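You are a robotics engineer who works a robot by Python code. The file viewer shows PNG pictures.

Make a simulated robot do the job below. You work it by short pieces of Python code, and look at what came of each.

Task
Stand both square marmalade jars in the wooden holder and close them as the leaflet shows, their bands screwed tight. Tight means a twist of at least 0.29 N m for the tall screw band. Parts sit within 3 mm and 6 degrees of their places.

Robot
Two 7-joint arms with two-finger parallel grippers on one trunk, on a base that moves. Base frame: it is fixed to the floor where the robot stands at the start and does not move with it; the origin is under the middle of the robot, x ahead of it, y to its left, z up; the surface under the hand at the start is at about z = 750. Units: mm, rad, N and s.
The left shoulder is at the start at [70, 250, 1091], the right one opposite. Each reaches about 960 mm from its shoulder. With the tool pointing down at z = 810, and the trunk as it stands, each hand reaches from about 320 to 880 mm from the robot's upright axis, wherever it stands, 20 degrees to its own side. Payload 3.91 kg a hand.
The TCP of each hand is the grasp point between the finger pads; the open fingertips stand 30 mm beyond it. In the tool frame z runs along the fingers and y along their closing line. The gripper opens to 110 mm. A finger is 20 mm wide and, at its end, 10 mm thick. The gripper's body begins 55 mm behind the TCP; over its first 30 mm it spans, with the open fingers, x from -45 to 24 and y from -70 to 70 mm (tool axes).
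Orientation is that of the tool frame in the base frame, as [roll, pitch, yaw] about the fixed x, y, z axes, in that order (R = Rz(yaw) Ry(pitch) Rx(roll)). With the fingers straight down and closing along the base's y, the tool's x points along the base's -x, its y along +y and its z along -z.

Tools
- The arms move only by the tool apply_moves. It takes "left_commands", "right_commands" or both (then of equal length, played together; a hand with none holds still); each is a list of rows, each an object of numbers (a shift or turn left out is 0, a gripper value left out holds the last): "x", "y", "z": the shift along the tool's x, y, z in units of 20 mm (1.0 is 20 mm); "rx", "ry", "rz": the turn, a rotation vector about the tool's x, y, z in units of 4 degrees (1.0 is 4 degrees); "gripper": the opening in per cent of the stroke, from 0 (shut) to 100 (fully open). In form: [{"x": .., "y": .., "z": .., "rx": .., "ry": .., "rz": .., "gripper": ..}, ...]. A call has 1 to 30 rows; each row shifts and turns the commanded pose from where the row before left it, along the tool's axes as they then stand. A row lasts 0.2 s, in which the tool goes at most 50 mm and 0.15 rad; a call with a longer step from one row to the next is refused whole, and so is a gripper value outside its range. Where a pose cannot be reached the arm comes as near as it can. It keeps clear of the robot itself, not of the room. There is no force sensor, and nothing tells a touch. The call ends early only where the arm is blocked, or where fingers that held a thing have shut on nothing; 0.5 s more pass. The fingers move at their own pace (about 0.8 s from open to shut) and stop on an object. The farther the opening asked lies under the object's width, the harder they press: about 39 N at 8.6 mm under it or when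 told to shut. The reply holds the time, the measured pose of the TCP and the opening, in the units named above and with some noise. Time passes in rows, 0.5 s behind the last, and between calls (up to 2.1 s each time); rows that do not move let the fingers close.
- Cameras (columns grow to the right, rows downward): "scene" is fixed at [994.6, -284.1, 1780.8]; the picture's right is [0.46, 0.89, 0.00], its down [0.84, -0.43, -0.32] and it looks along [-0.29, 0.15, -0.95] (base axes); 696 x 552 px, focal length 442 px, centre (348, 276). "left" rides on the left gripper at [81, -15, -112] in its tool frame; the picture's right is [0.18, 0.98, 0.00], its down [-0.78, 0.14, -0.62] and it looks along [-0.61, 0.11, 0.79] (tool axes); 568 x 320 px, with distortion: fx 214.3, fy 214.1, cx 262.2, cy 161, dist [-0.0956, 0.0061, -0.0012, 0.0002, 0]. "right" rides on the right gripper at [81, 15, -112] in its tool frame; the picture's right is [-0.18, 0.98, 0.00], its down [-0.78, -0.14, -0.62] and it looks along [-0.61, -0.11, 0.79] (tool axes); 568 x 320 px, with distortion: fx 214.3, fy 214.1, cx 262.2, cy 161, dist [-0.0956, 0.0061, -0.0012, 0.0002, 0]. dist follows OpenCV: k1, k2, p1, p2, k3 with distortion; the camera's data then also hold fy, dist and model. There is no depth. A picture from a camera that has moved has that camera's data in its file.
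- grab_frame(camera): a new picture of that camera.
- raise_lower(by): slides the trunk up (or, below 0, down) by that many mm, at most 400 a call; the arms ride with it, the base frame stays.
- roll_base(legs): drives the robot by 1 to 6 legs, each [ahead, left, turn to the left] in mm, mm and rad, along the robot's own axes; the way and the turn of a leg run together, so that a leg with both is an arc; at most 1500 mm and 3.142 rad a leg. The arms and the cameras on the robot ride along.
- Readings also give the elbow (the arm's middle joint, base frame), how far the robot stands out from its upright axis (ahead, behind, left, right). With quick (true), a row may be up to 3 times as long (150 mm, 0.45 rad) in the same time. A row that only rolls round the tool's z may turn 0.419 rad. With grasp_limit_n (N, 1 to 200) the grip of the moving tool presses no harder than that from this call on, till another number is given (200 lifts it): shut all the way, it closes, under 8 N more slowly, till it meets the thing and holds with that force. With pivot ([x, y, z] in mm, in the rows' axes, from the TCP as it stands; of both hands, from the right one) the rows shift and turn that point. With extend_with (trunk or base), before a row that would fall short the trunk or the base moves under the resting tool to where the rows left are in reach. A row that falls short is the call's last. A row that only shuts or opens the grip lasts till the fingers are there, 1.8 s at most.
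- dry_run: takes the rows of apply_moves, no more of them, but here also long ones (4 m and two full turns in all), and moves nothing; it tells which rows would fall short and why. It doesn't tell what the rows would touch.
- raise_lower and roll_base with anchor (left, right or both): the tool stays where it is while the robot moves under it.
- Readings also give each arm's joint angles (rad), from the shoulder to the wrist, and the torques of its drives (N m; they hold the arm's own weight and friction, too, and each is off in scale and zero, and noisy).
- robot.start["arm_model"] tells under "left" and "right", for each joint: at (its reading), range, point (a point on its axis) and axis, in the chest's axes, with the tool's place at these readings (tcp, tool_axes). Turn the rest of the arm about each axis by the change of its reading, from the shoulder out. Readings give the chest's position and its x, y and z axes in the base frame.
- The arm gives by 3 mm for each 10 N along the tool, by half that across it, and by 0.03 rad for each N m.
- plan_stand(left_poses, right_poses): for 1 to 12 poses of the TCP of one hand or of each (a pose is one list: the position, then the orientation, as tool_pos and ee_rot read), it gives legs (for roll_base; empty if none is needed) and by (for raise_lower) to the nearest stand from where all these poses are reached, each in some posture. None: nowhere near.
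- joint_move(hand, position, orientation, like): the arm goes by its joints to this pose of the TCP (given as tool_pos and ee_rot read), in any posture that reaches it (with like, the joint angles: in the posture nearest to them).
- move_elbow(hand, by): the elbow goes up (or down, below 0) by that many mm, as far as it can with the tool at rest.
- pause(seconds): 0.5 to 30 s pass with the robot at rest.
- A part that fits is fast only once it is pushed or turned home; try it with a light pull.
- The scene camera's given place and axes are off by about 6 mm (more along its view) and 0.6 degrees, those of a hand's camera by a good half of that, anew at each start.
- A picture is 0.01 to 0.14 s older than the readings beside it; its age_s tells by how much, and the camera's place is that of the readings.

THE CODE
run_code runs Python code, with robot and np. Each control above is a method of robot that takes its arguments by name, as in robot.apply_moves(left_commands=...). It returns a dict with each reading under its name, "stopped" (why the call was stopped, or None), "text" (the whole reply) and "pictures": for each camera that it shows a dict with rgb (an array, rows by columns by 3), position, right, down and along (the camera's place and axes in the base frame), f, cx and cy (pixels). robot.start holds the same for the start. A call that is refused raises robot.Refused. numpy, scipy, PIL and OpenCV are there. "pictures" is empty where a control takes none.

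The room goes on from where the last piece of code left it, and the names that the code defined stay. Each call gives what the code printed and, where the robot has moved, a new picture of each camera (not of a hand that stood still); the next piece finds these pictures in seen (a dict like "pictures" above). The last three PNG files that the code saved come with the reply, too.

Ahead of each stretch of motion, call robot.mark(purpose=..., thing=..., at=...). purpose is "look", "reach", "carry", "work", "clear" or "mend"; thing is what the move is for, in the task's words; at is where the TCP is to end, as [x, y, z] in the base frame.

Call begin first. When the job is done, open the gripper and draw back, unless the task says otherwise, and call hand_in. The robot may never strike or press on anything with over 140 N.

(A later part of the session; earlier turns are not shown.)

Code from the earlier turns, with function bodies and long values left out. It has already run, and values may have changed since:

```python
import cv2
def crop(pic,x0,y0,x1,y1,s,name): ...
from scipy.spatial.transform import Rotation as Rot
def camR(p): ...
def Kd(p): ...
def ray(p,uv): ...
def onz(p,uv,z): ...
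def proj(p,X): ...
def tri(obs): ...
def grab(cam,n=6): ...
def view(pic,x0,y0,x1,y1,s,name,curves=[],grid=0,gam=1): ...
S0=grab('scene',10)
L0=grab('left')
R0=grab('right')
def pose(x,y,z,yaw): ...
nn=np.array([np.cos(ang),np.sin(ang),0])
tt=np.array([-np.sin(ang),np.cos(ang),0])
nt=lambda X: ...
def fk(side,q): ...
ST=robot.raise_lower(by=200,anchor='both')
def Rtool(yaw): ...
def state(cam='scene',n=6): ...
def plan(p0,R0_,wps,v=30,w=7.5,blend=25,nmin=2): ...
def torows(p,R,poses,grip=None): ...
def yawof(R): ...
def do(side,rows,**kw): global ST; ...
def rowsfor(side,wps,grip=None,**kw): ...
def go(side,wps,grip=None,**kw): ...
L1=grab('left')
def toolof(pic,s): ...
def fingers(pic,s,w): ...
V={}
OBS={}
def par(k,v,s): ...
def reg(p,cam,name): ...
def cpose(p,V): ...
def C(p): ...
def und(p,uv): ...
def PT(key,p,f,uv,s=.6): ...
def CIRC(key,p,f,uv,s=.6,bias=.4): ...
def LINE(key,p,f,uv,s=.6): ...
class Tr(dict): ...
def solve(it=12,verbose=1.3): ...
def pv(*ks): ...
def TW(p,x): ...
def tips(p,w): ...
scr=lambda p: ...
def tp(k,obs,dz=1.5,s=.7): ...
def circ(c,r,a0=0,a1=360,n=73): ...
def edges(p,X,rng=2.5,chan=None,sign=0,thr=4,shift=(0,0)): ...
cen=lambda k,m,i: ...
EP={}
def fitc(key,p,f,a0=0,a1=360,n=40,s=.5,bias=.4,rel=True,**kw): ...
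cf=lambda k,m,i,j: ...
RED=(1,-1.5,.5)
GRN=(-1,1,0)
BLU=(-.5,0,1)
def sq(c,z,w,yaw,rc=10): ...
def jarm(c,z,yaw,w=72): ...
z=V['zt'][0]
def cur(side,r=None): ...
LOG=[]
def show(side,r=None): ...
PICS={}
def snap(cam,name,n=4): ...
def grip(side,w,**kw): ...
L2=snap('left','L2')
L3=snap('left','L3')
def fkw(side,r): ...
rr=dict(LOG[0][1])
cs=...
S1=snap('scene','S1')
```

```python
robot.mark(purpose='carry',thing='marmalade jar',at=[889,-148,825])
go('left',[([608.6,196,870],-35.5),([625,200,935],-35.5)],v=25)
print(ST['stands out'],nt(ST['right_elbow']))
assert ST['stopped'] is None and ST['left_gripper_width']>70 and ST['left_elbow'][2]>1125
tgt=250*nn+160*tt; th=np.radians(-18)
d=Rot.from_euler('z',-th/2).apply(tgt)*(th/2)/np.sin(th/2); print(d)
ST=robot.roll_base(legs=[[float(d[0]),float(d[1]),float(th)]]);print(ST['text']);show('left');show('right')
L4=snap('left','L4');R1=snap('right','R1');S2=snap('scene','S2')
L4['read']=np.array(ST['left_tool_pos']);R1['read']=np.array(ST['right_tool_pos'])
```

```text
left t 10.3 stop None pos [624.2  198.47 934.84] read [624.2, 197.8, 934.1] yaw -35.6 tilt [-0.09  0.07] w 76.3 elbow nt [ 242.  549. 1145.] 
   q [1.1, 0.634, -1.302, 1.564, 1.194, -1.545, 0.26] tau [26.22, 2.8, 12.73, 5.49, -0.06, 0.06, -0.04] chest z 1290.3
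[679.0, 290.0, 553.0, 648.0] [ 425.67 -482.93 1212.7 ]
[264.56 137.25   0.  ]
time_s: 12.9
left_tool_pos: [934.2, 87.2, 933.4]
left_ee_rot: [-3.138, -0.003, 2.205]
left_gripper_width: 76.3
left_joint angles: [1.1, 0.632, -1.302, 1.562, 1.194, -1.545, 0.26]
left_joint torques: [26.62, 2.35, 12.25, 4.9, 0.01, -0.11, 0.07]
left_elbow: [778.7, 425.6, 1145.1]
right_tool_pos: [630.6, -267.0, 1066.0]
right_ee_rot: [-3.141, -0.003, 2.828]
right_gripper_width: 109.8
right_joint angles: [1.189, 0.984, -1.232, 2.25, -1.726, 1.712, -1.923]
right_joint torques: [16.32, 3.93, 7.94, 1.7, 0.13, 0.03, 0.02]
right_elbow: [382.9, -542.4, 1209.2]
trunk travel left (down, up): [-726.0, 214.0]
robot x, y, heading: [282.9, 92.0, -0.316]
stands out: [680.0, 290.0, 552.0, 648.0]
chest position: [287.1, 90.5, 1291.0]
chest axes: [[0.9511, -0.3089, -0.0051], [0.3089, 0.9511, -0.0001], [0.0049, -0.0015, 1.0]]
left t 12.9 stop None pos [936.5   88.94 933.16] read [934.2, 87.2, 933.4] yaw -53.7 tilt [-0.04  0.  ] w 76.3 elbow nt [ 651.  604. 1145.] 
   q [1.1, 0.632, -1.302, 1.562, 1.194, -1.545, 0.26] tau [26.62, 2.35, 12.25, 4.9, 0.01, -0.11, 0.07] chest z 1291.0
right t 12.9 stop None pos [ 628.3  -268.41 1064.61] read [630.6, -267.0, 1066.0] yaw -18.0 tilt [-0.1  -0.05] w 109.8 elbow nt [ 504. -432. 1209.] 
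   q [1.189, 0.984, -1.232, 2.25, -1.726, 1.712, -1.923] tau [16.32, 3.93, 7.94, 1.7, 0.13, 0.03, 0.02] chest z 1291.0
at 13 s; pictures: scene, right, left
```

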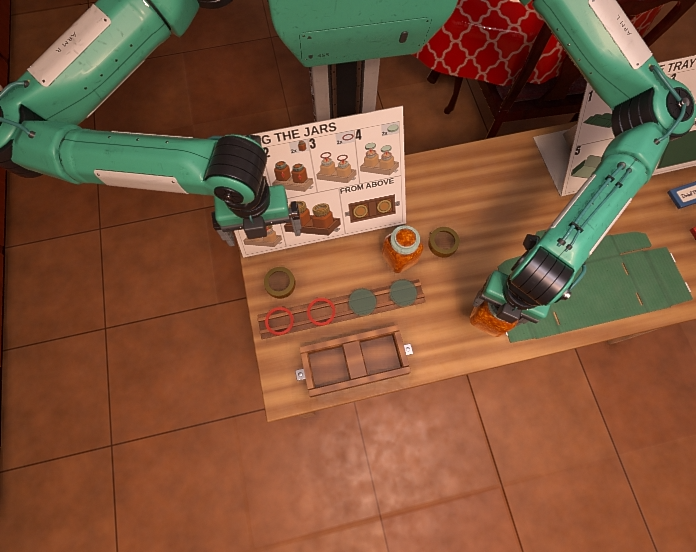

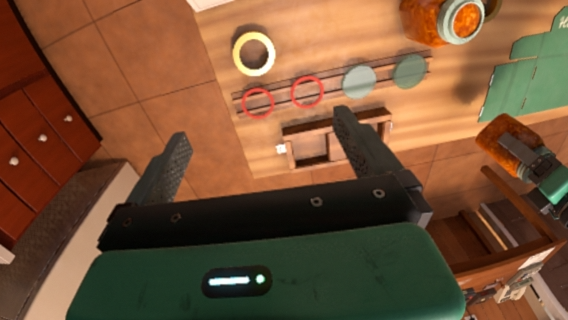

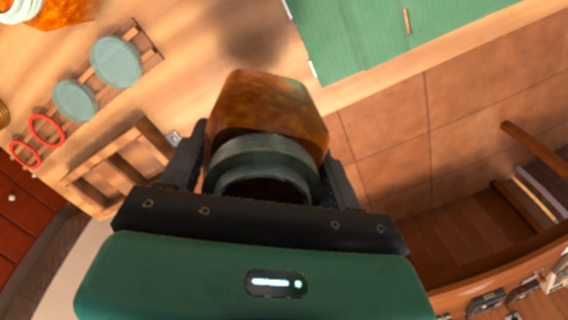

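```python
L0['read']=np.array(robot.start['left_tool_pos']);R0['read']=np.array(robot.start['right_tool_pos']);L1['read']=np.array([604.,195.2,917.6]);L2['read']=np.array([607.3,192.8,823.4]);L3['read']=np.array([607.5,193.3,823.4])
par('alpha',.5,.4);par('odo',[0,0,0],[3,3,.3])
def addp(p,moved=True):
    par('e_'+p['name'],np.zeros(6),[.8,.8,.8,.08,.08,.08]);p['moved']=moved
for p in(L0,R0,L1,L2,L3): addp(p,False)
for p in(L4,R1): addp(p)
BC=np.array([283,92,0.])
def tpose(p,V):
    t,R=p['tool'];e=V['e_'+p['name']]
    t=t+V['alpha'][0]*(p['read']-t)+e[:3];Q=cv2.Rodrigues(np.radians(e[3:]))[0]
    if p['moved']:
        od=V['odo'];Z=cv2.Rodrigues(np.array([0,0,np.radians(od[2])]))[0];t=BC+Z@(t-BC)+[od[0],od[1],0];Q=Z@Q
    return t,Q
def cpose(p,V):
    c=V['c_'+p['cam']];o=p['position']+c[:3]@p['R'];R=cv2.Rodrigues(np.radians(c[3:]))[0]@p['R']
    if p['cam']!='scene':
        t,Q=tpose(p,V);o=t+Q@(o-p['tool'][0]);R=R@Q.T
    return o,R
def TW(p,x):
    t,Q=tpose(p,V);return t+p['tool'][1].apply(x)@Q.T
def WT(p,X):
    t,Q=tpose(p,V);return p['tool'][1].inv().apply((np.array(X)-t)@Q)
def fingers(p,s,w):
    out=[]
    for sg in(-1,1):
        y=sg*(w/2+.4);out.append(TW(p,[[9.3,y,-40],[9.3,y,30],[-9.3,y,30],[-9.3,y,-40]]))
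    return out
def snap(cam,name,n=4):
    p=PICS[name]=reg(grab(cam,n),cam,name)
    if cam!='scene': p['read']=np.array(ST[cam+'_tool_pos']);addp(p)
    return p
# holder: centre x,y,yaw ; dims: pitch/2, pocket half, outer half len, outer half wid, height
par('hold',[877,-205,-14.2],[20,20,3]);par('hd',[60,40.5,114.5,55.5,35],8)
def H(a,b,V=V,dz=0):
    h=V['hold'];y=np.radians(h[2]);return np.array([h[0]+a*np.cos(y)-b*np.sin(y),h[1]+a*np.sin(y)+b*np.cos(y),V['zt'][0]+V['hd'][4]+dz])
def holdm(dz=0):
    d=V['hd'];R_=lambda a,b,c:np.array([H(sa*a,c+sb*b,dz=dz) for sa,sb in((1,1),(1,-1),(-1,-1),(-1,1),(1,1))])
    o=[R_(d[3],d[2],0),R_(d[1],d[1],d[0]),R_(d[1],d[1],-d[0])]
    return [np.vstack([np.linspace(q[i],q[i+1],8) for i in range(4)]) for q in o]
def parts(ks=('ring1','ring2','lid1','lid2','bandA','bandB')):
    o=[]
    for k in ks:
        m=k[:-1];o.append(circ(*cf(k,m,0,1 if m=='lid' else 2)(V)))
    return o
cs=holdm()+parts()+jarm(V['jarA'],z,3,77)
view(C(L4),0,0,210,230,5.5,'a.png',cs,grid=10);view(C(R1),220,0,500,180,5,'b.png',cs,grid=10);view(C(S0),285,315,420,405,10,'c.png',cs,grid=10)
```

```text
at 13 s; pictures: a.png, b.png, c.png
```

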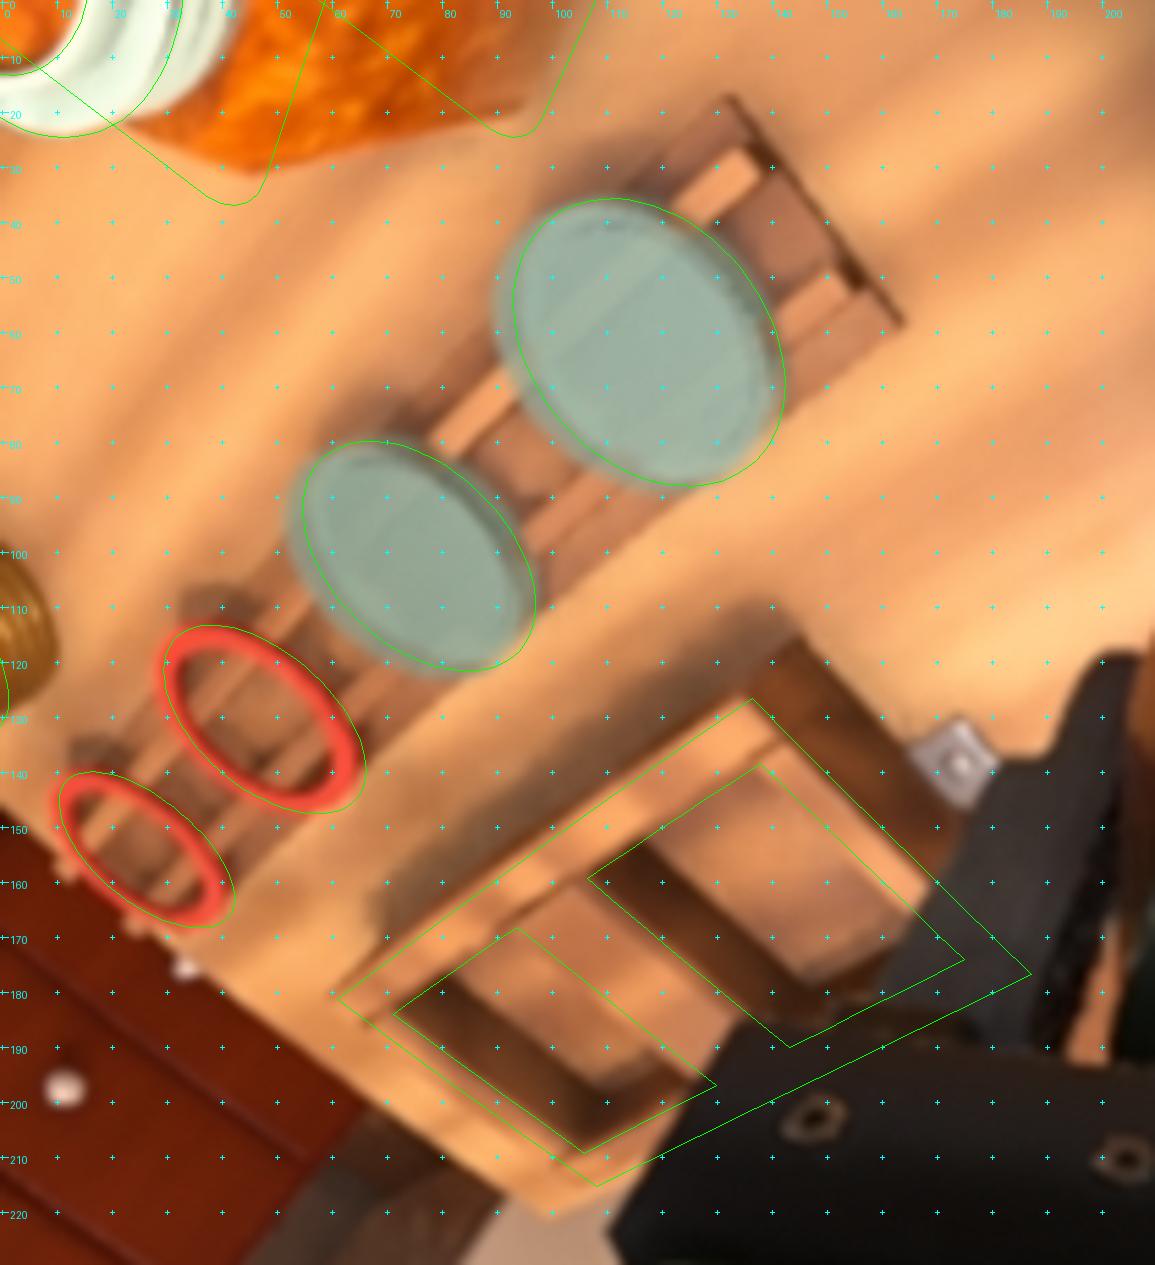

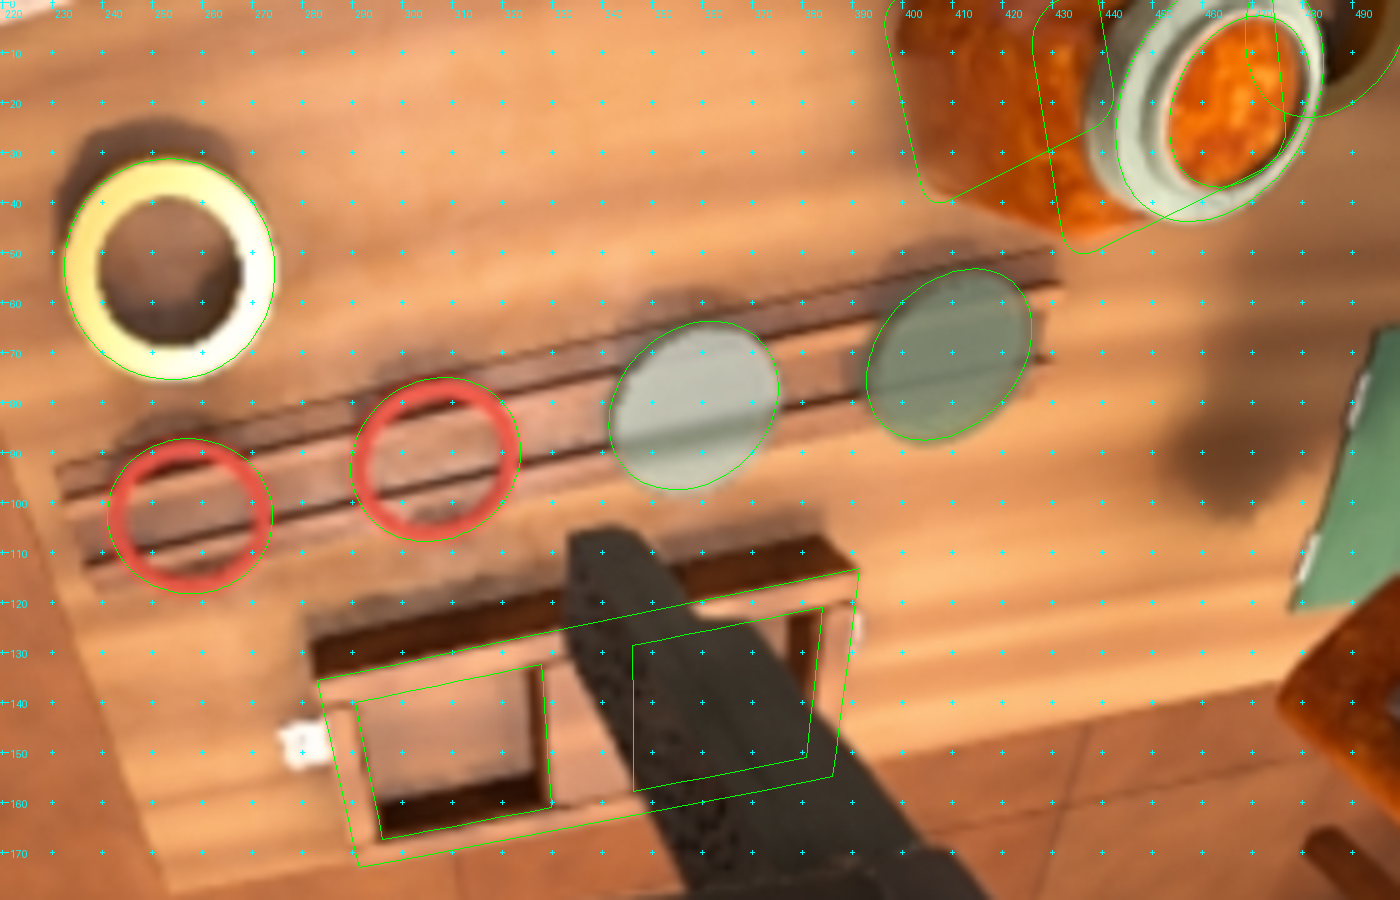

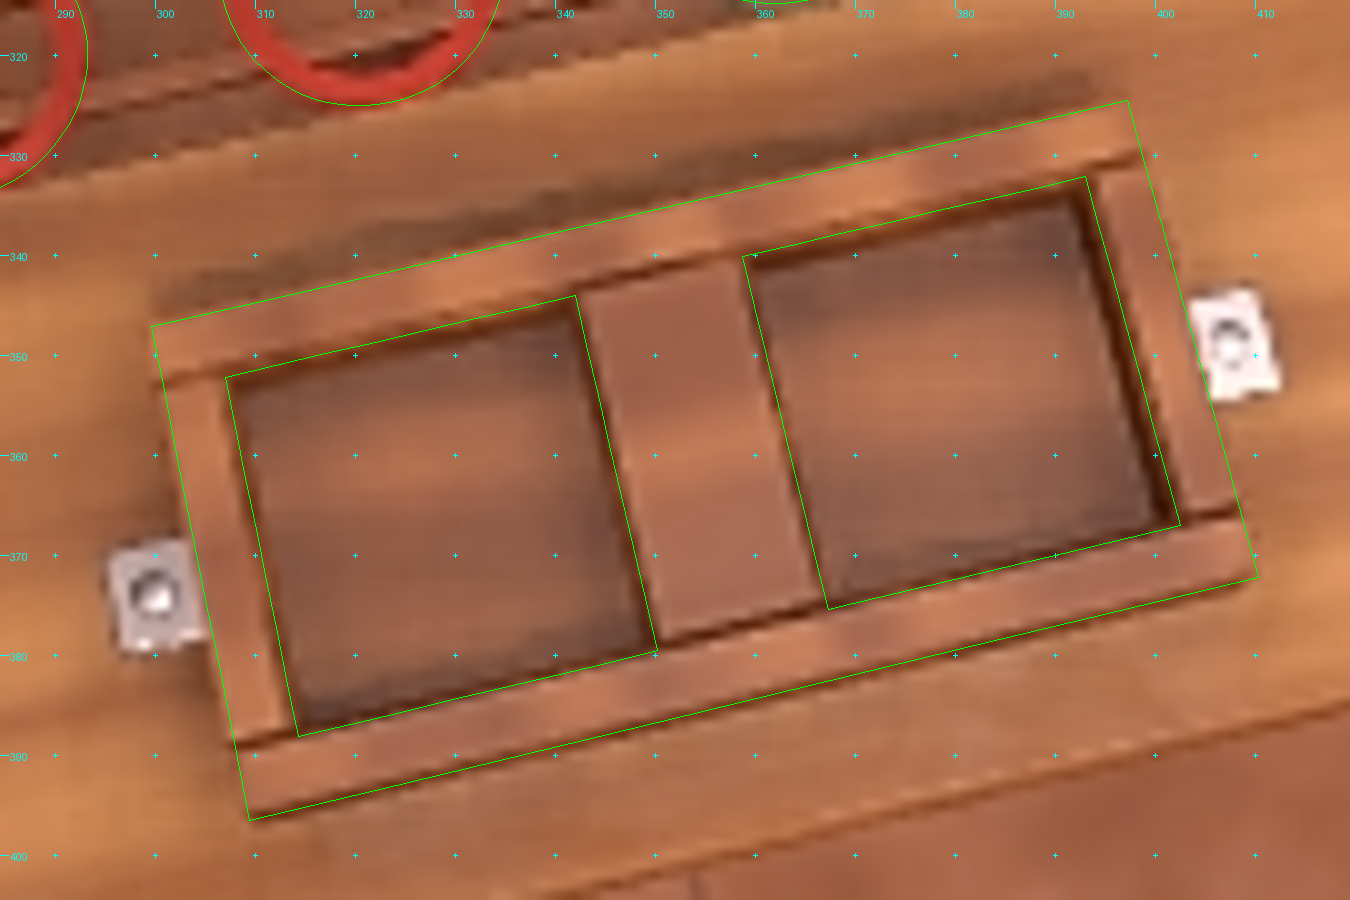

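```python
def fitl(key,p,f,u0=.1,u1=.9,n=10,s=.5,**kw):
    A,B=f(V);e=edges(p,A+np.linspace(u0,u1,n)[:,None]*(B-A),**kw)
    if len(e)>=2: EP[(p['name'],key)]=e;LINE(key,p,f,e,s)
    else: print('no edge',p['name'],key)
oc=lambda sa,sb,bot=0:lambda V:H(sa*V['hd'][3],sb*V['hd'][2],V,-bot*V['hd'][4])
pcn=lambda k,sa,sb:lambda V:H(sa*V['hd'][1],k*V['hd'][0]+sb*V['hd'][1],V)
ln=lambda f,g:lambda V:(f(V),g(V))
for key,f,uv in[('o--',oc(-1,-1),(299.6,346.7)),('o-+',oc(-1,1),(397,324.5)),('o++',oc(1,1),(409.9,372.3)),('o+-',oc(1,-1),(309.3,396.2))]: PT(key,S0,f,uv,.5)
for k,uvs in((-1,[(307,352.2),(342.2,344.1),(350.1,378.9),(314.2,387.7)]),(1,[(358.8,340),(393.4,331.9),(402.3,366.6),(367.2,375)])):
    for (sa,sb),uv in zip(((-1,-1),(-1,1),(1,1),(1,-1)),uvs): PT('p%d%d%d'%(k,sa,sb),S0,pcn(k,sa,sb),uv,.5)
PT('o--',R1,oc(-1,-1),(282.6,135.5));PT('o-+',R1,oc(-1,1),(391.3,113));PT('b-+',R1,oc(-1,1,1),(383.8,106),.8);PT('b--',R1,oc(-1,-1,1),(281.3,127.5),.8)
PT('p1',R1,pcn(-1,1,-1),(296,167.5));PT('p2',R1,pcn(-1,1,1),(330,161));PT('p3',R1,pcn(-1,-1,1),(328,132.2));PT('p4',R1,pcn(1,-1,1),(383.6,121))
PT('o-+',L4,oc(-1,1),(134,126));PT('o--',L4,oc(-1,-1),(59.5,180.3),1);PT('b-+',L4,oc(-1,1,1),(144.5,115),1);PT('p1',L4,pcn(1,-1,-1),(104.5,158.7),.8);PT('p2',L4,pcn(-1,-1,-1),(69.7,183.5),.8);PT('p3',L4,pcn(-1,1,-1),(104.5,209.3),.8)
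PT('o--',L0,oc(-1,-1),(32.7,154),1)
par('hs',[125,5],5)
hs=lambda k:lambda V:H(0,k*V['hs'][0],V,V['hs'][1]-V['hd'][4])
PT('s+',S0,hs(1),(407.5,349));PT('s-',S0,hs(-1),(299.9,374));PT('s+',L4,hs(1),(174,138.3));PT('s-',R1,hs(-1),(280.5,148.5),1)
tp('w1',[(S0,(493.6,297.5)),(R1,(491.2,79.5))]);tp('w2',[(S0,(505,329.8)),(R1,(481.2,111.3)),(L4,(312.5,69))],s=.9)
tp('g1',[(L2,(436.8,184.3))]);tp('g2',[(L2,(524.7,167.3))]);tp('g3',[(L2,(413.8,210.8))]);tp('g4',[(L2,(519.5,189.7))]);tp('g6',[(L2,(557.3,199.5))]);tp('g8',[(L2,(500.3,224.6))]);tp('g9',[(L2,(529.3,234.3))])
solve()
for it in range(2):
    for p in(R1,L4):
        for k in('ring1','ring2'):
            fitc(k+'o',p,cf(k,'ring',0,2),90,270,chan=RED,sign=-1,rng=2);fitc(k+'i',p,cf(k,'ring',1,2),-90,90,chan=RED,sign=1,rng=2)
        for k in('lid1','lid2'): fitc(k+'o',p,cf(k,'lid',0,1),80,280,chan=GRN)
    if 'rb' not in V: par('rb',12,3)
    rb=lambda k,i:lambda V:(np.r_[V[k],V['zt']+V['rb']],V['ring'][i])
    for p in(R1,L4,L0,R0,S0):
        for k in('ring1','ring2'):
            OBS.pop((p['name'],k),None)
            fitc(k+'o',p,cf(k,'ring',0,2),90,270,chan=RED,sign=-1,rng=2);fitc(k+'i',p,cf(k,'ring',1,2),-90,90,chan=RED,sign=1,rng=2)
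            fitc(k+'ob',p,rb(k,0),-90,90,chan=RED,sign=-1,rng=2);fitc(k+'ib',p,rb(k,1),90,270,chan=RED,sign=1,rng=2)
    for p in(S0,R0,L0): OBS.pop((p['name'],'lid1'),None)
    fitc('lid1o',L0,cf('lid1','lid',0,1),80,280,chan=GRN)
    fitc('bandAo',R1,cf('bandA','band',0,2),bias=1);fitc('bandAi',R1,cf('bandA','band',1,2),bias=1)
    fitc('jarAo',R1,cf('jarA','jar',0,1),60,300,chan=BLU,sign=-1);fitc('jarAi',R1,cf('jarA','jar',2,3),-90,90,chan=BLU,sign=1)
    solve()
pv('alpha','odo','c_left','c_right','c_scene','zt','hold','hd','bandA','bandB','band','ring1','ring2','ring','rb','lid1','lid2','lid','jarA','jarB','jar',*[k for k in V if k[:2]=='e_'])
cs=holdm()+parts()+jarm(V['jarA'],z,3,77)
view(C(L4),0,0,210,230,5.5,'a.png',cs,grid=10);view(C(L4),180,50,350,220,7,'b.png',grid=10,gam=.7);view(C(R1),460,100,568,220,9,'c.png',grid=10,gam=.7)
```

```text
bad {('R0', 'g4'): 2.0, ('L0', 'g7'): 1.5}
bad {('R0', 'g4'): 1.9, ('L0', 'g7'): 1.5}
bad {('R0', 'g4'): 1.9, ('L0', 'g7'): 1.4}
alpha [0.41] +- [0.2]
odo [ 0.9   1.02 -0.  ] +- [1.03 1.16 0.1 ]
c_left [ 0.65 -4.02 -3.46  0.   -0.13 -0.18] +- [0.25 0.49 1.22 0.12 0.09 0.07]
c_right [ 2.26 -0.22  3.06  0.5  -0.18 -0.11] +- [0.27 0.49 1.18 0.13 0.09 0.07]
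c_scene [-1.08  3.3   0.21 -0.21 -0.26 -0.19] +- [3.09 4.14 2.12 0.22 0.16 0.1 ]
zt [747.45] +- [1.36]
hold [ 876.11 -204.01  -14.2 ] +- [1.28 0.9  0.16]
hd [ 59.77  40.28 114.12  55.49  34.04] +- [0.35 0.24 0.44 0.41 0.83]
bandA [ 625.15 -277.82] +- [1.11 0.81]
bandB [715.92 131.34] +- [1.06 0.66]
band [36.92 25.03 23.95] +- [0.59 0.87 0.76]
ring1 [ 712.19 -318.13] +- [1.21 0.87]
ring2 [ 736.87 -220.89] +- [1.15 0.76]
ring [33.1  25.79 16.6 ] +- [0.19 0.19 0.77]
rb [14.09] +- [0.77]
lid1 [ 761.54 -123.84] +- [1.12 0.75]
lid2 [786.44 -26.47] +- [1.12 0.78]
lid [32.72 22.84] +- [0.27 0.75]
jarA [695.91  18.4 ] +- [0.98 0.74]
jarB [608.16 195.06] +- [0.86 0.62]
jar [ 33.46 109.18  22.32 116.43] +- [0.32 0.85 0.34 0.83]
e_L0 [-0.36 -0.4   0.28 -0.01 -0.05  0.01] +- [0.59 0.56 0.61 0.06 0.07 0.06]
e_R0 [ 0.43  0.47  0.13  0.02  0.   -0.03] +- [0.67 0.69 0.68 0.07 0.07 0.07]
e_L1 [-0.22 -0.21 -0.01 -0.    0.03 -0.01] +- [0.56 0.6  0.61 0.07 0.07 0.06]
e_L2 [ 0.04  0.09 -0.21 -0.02  0.02  0.02] +- [0.72 0.67 0.69 0.07 0.07 0.07]
e_L3 [0. 0. 0. 0. 0. 0.] +- [0.8  0.8  0.8  0.08 0.08 0.08]
e_L4 [ 0.11  0.29  0.29 -0.    0.   -0.  ] +- [0.71 0.71 0.64 0.07 0.07 0.07]
e_R1 [-0.05 -0.22 -0.28 -0.01  0.   -0.01] +- [0.71 0.71 0.62 0.07 0.07 0.07]
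at 13 s; pictures: a.png, b.png, c.png
```

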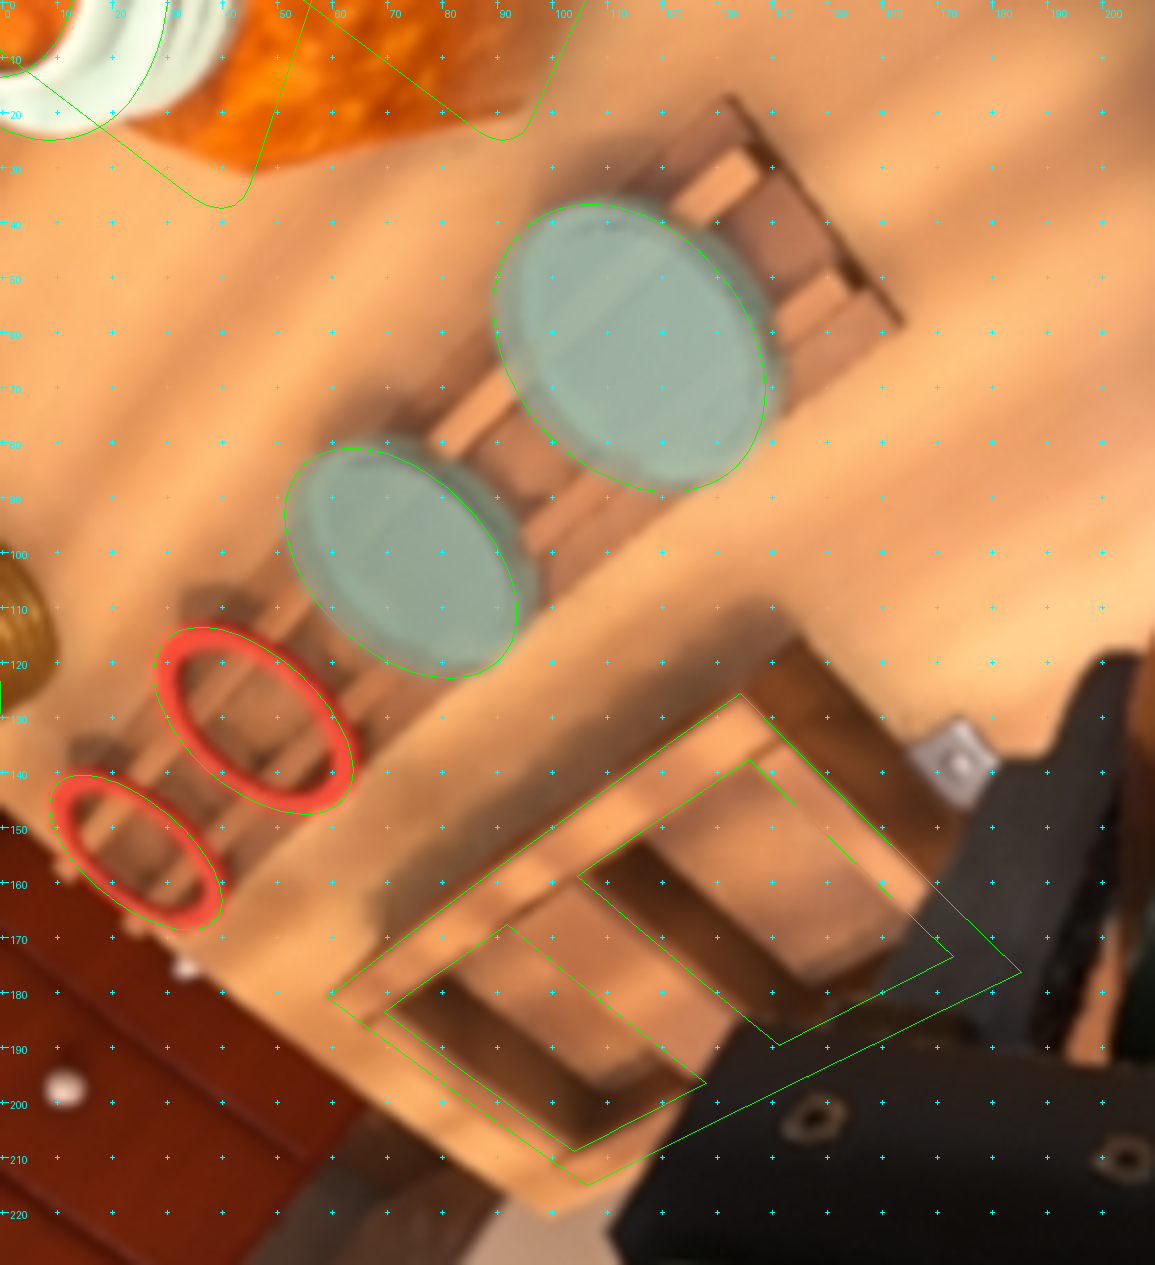

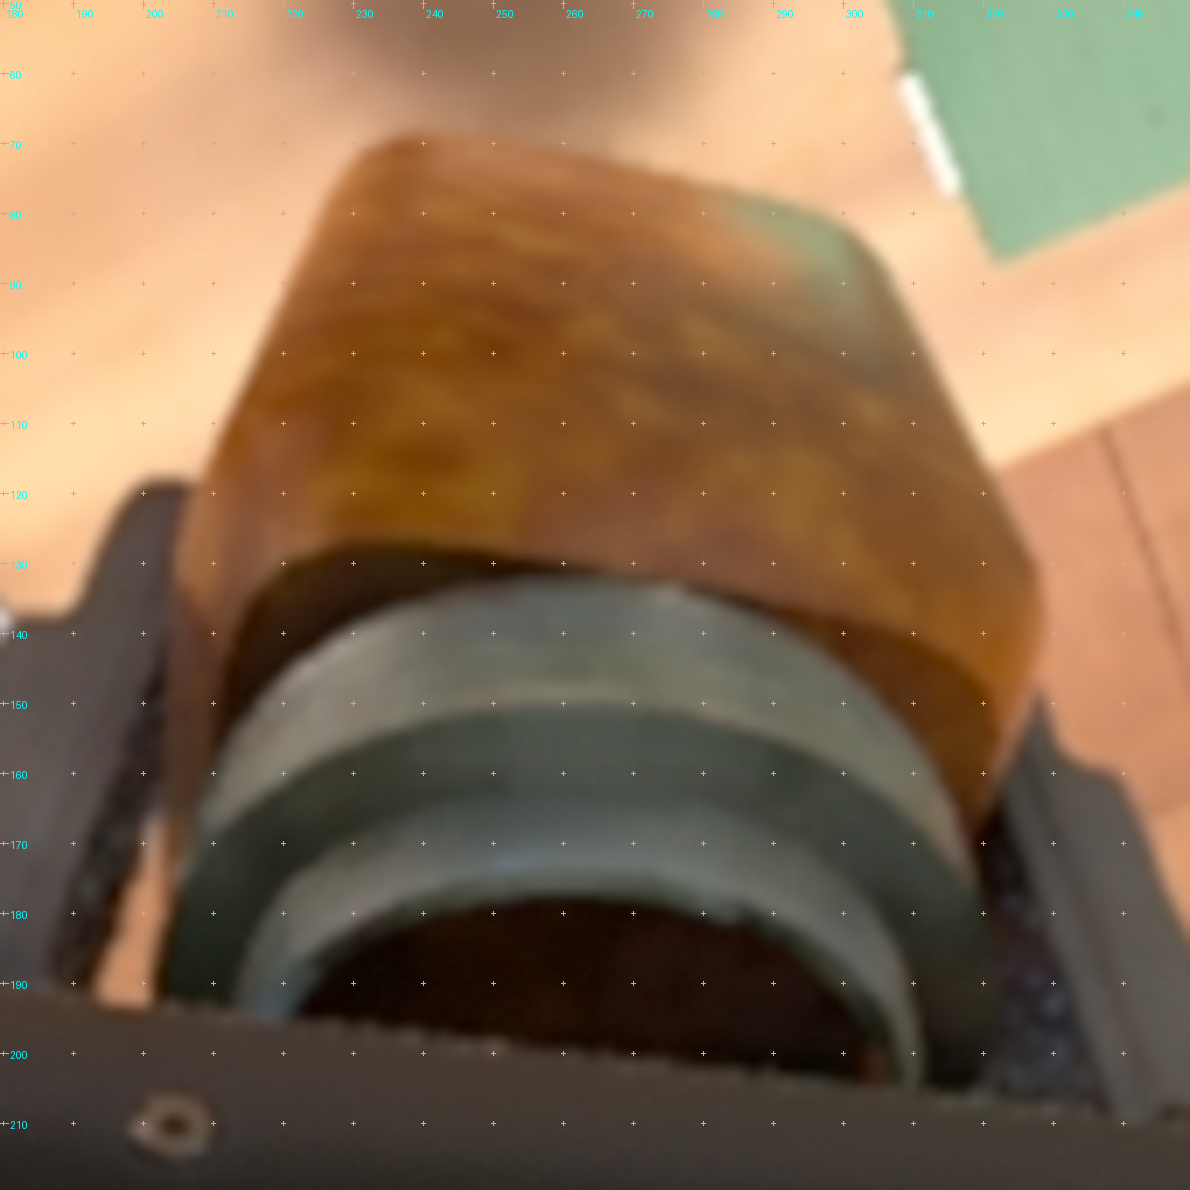

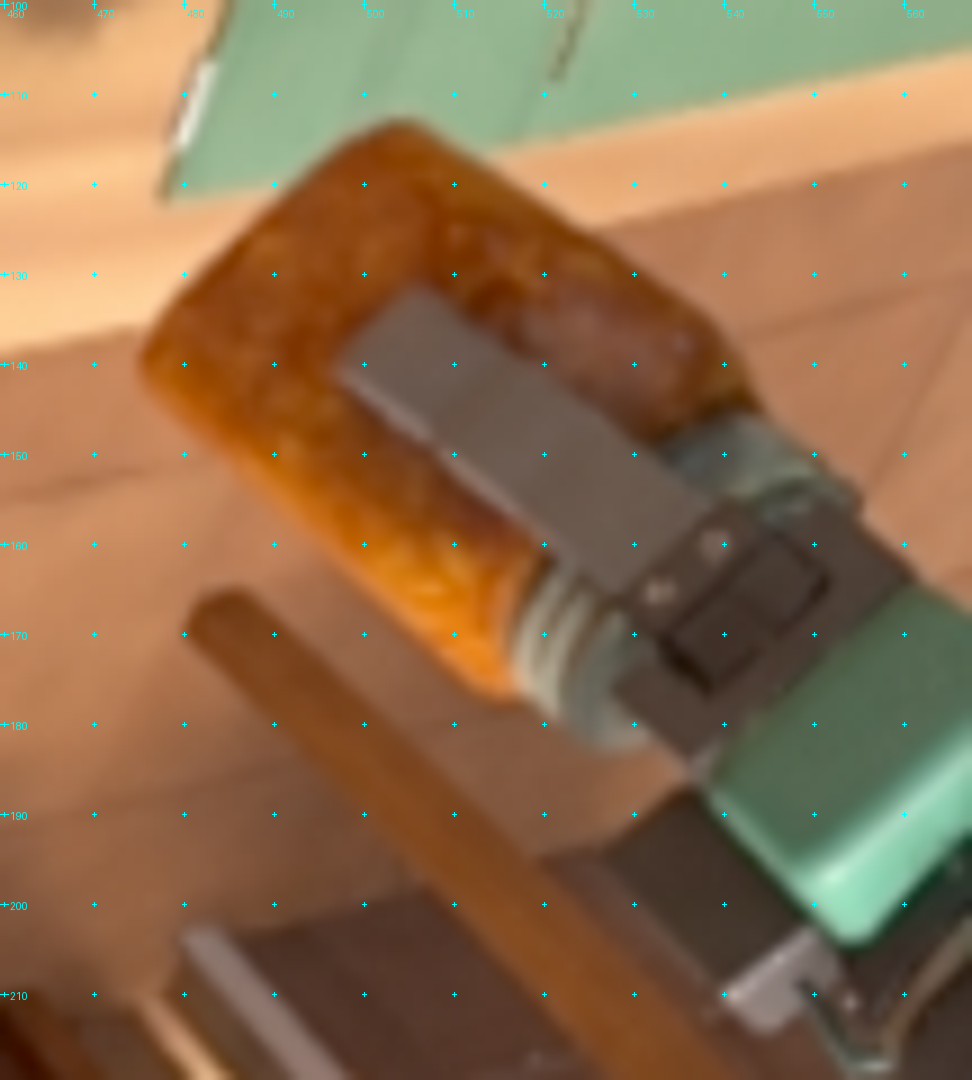

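```python
def odo_fwd(t):
    od=V['odo'];return BC+Rot.from_euler('z',od[2],degrees=True).apply(t-BC)+[od[0],od[1],0]
def est(side):
    p,R=cur(side);return odo_fwd(p+V['alpha'][0]*(np.array(ST[side+'_tool_pos'])-p)),R
def rowsfor(side,wps,grip=None,frm=None,**kw):
    p,R=est(side)
    if frm is not None: p=tpose(frm,V)[0]
    return torows(p,R,plan(p,R,wps,**kw),grip)
pk=lambda k:H(0,k*V['hd'][0])[:2]
c=pk(1);print(c)
rows=rowsfor('left',[([*c,892],-14.2),([*c,866],-14.2)],v=35)
print(robot.dry_run(left_commands=rows)['text'])
robot.mark(purpose='carry',thing='marmalade jar',at=[*map(float,c),825])
do('left',rows)
L5=snap('left','L5');R2=snap('right','R2');S3=snap('scene','S3')
t=tpose(L5,V)[0];print(t)
jm=[sq(t,t[2]-76.5+h,77,-14.2,15) for h in(3,80)]
view(C(L5),60,0,400,220,4,'a.png',holdm()+parts()+jm,grid=10,gam=.7);view(C(R2),270,80,450,190,7,'b.png',holdm()+jm,gam=.7);view(C(S3),285,290,440,405,8,'c.png',holdm()+jm)
```

```text
[ 890.78 -146.06]
every row is in reach
left t 15.5 stop None pos [ 888.75 -148.05  866.16] read [889.0, -149.9, 866.8] yaw -14.5 tilt [ 0.04 -0.07] w 76.3 elbow nt [ 686.  378. 1099.] 
   q [1.056, 0.045, -1.312, 1.045, 1.011, -1.494, 1.014] tau [29.28, -4.75, 10.09, 6.15, 0.11, -0.07, -0.13] chest z 1291.5
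[ 889.74 -147.81  866.42]
at 16 s; pictures: scene, left, a.png, b.png, c.png
```

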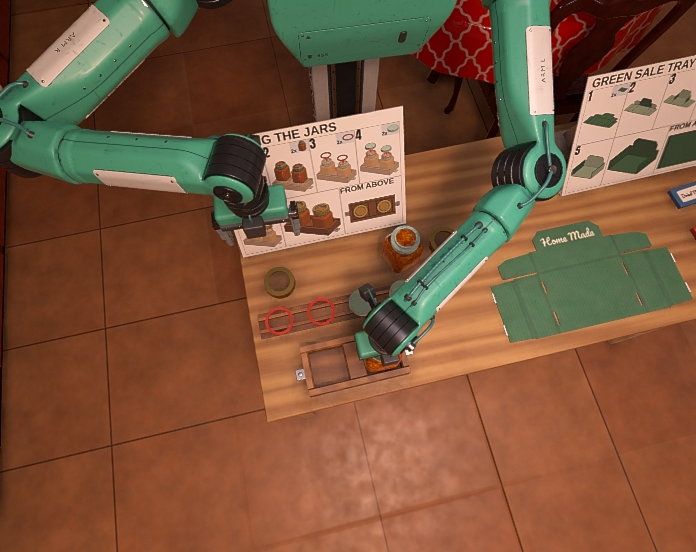

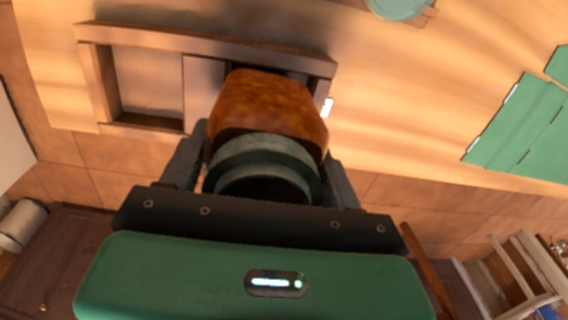

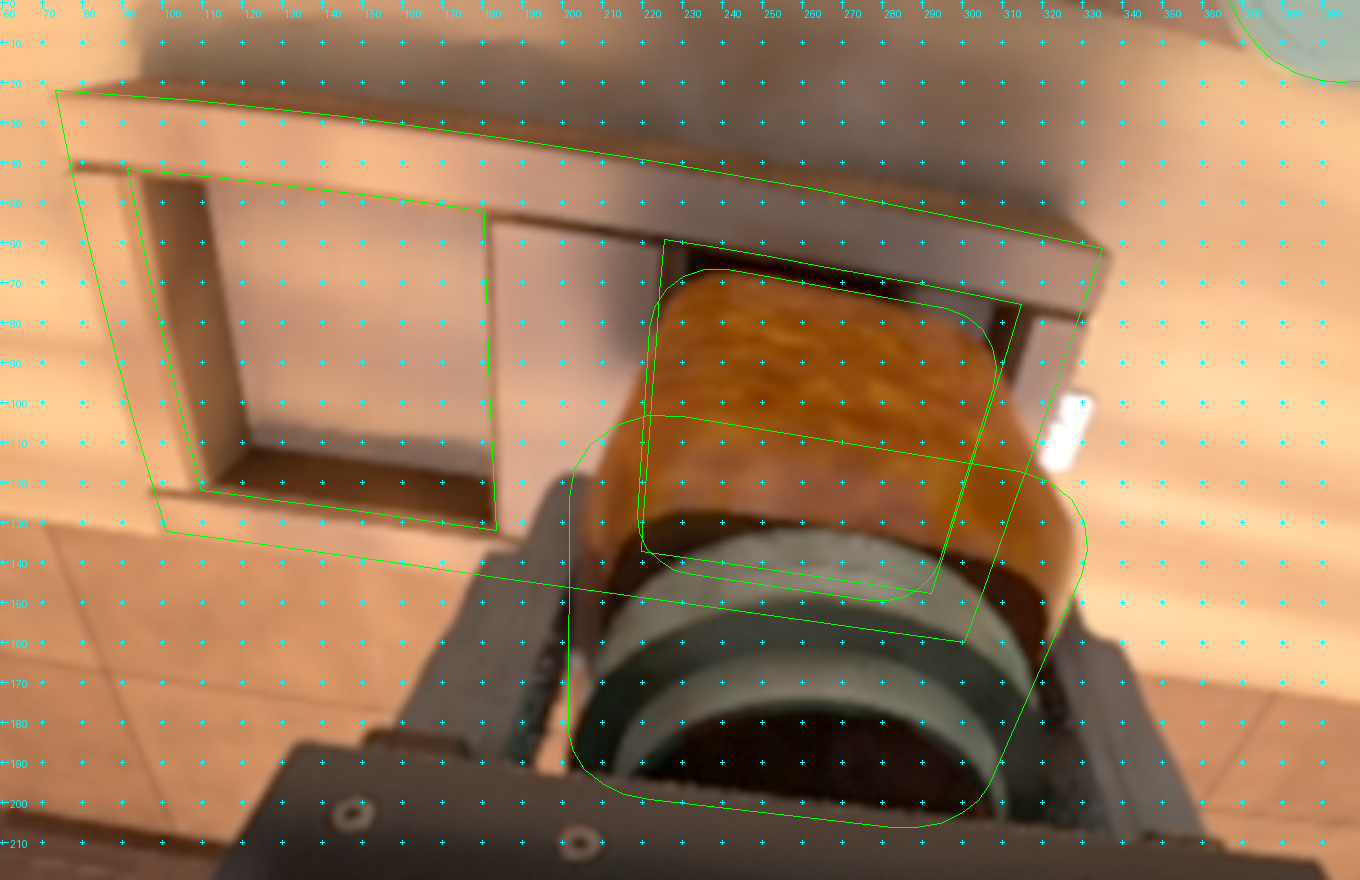

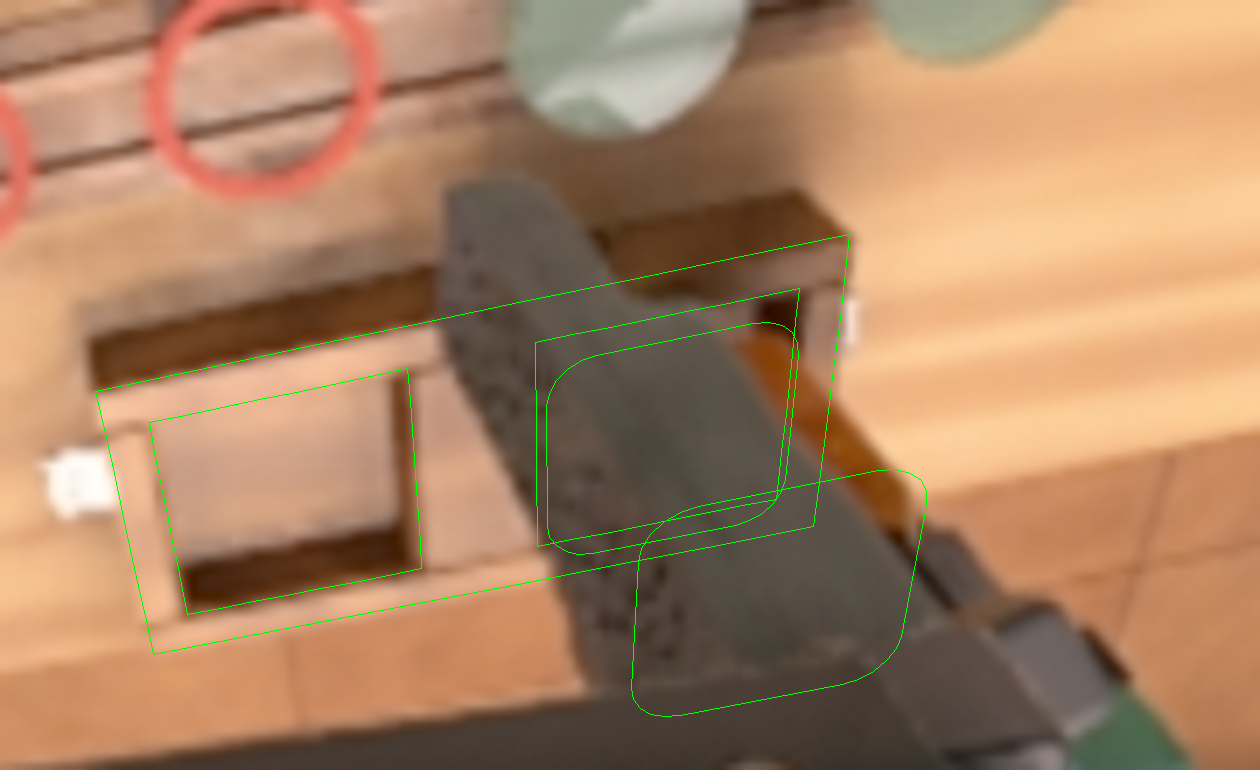

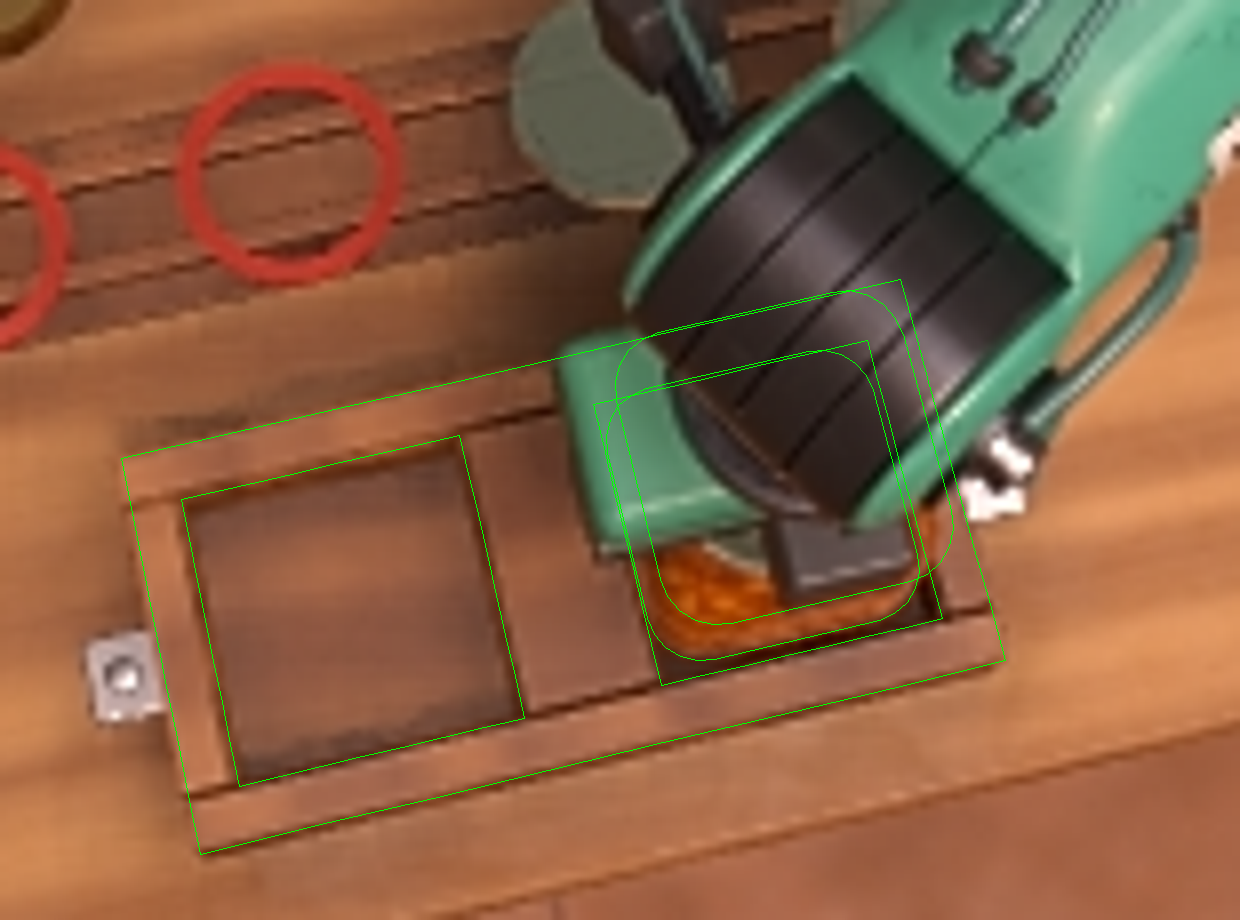

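```python
p=L5
PT('o--',p,oc(-1,-1),(72.8,22.2));PT('o-+',p,oc(-1,1),(337,62.7));PT('o+-',p,oc(1,-1),(100,133),1)
PT('p1',p,pcn(1,-1,-1),(226,60));PT('p2',p,pcn(1,-1,1),(317.5,76.5));PT('p3',p,pcn(-1,-1,1),(181.7,52.5));PT('p4',p,pcn(-1,1,1),(184,133.3));PT('p5',p,pcn(-1,1,-1),(109.5,123.2));PT('p6',p,pcn(-1,-1,-1),(92.5,41.5),1)
solve()
view(C(L5),200,35,350,135,9,'a.png',holdm(),grid=10,gam=.6);view(C(L5),60,10,210,145,8,'b.png',holdm(),grid=10,gam=.8)
pv('alpha','odo','c_left','zt','hold','hd','e_L5')
print('pocket in tool',WT(L5,H(0,V['hd'][0])))
# jar in hand
par('jh',[0,0,-33],5)
def held(p,k,r,dz=lambda V:0): return lambda V:(TW(p,V[k]+[0,0,dz(V)]),r(V))
fitc('jh',L5,held(L5,'jh',lambda V:V['jar'][0]),-80,80,rng=4)
fitc('jhi',L5,held(L5,'jh',lambda V:V['jar'][2],lambda V:V['jar'][1]-V['jar'][3]),-60,60,rng=4)
solve();pv('jh','jar');print('pocket in tool',WT(L5,H(0,V['hd'][0])))
view(C(L5),190,110,340,215,8,'c.png',[circ(TW(L5,V['jh']),V['jar'][0]),circ(TW(L5,V['jh']+[0,0,V['jar'][1]-V['jar'][3]]),V['jar'][2])],gam=.6)
```

```text
bad {('R0', 'g4'): 2.0, ('L0', 'g7'): 1.4}
alpha [0.46] +- [0.18]
odo [0.49 0.71 0.01] +- [1.  1.1 0.1]
c_left [ 0.62 -4.12 -3.6   0.04 -0.14 -0.16] +- [0.24 0.46 1.18 0.11 0.08 0.07]
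zt [748.18] +- [1.28]
hold [ 875.83 -203.66  -14.23] +- [1.19 0.88 0.15]
hd [ 59.71  40.4  114.21  55.44  34.4 ] +- [0.25 0.18 0.39 0.3  0.79]
e_L5 [-0.14 -0.45 -0.9   0.    0.01  0.02] +- [0.59 0.62 0.63 0.08 0.08 0.07]
pocket in tool [-0.45  3.08 82.97]
bad {('R0', 'g4'): 2.0, ('L0', 'g7'): 1.4, ('L5', 'jh'): 3.1}
jh [  0.95   0.08 -34.27] +- [1.04 0.26 1.33]
jar [ 32.92 109.25  23.12 116.22] +- [0.29 0.81 0.28 0.8 ]
pocket in tool [-0.52  3.09 83.  ]
at 16 s; pictures: a.png, b.png, c.png
```

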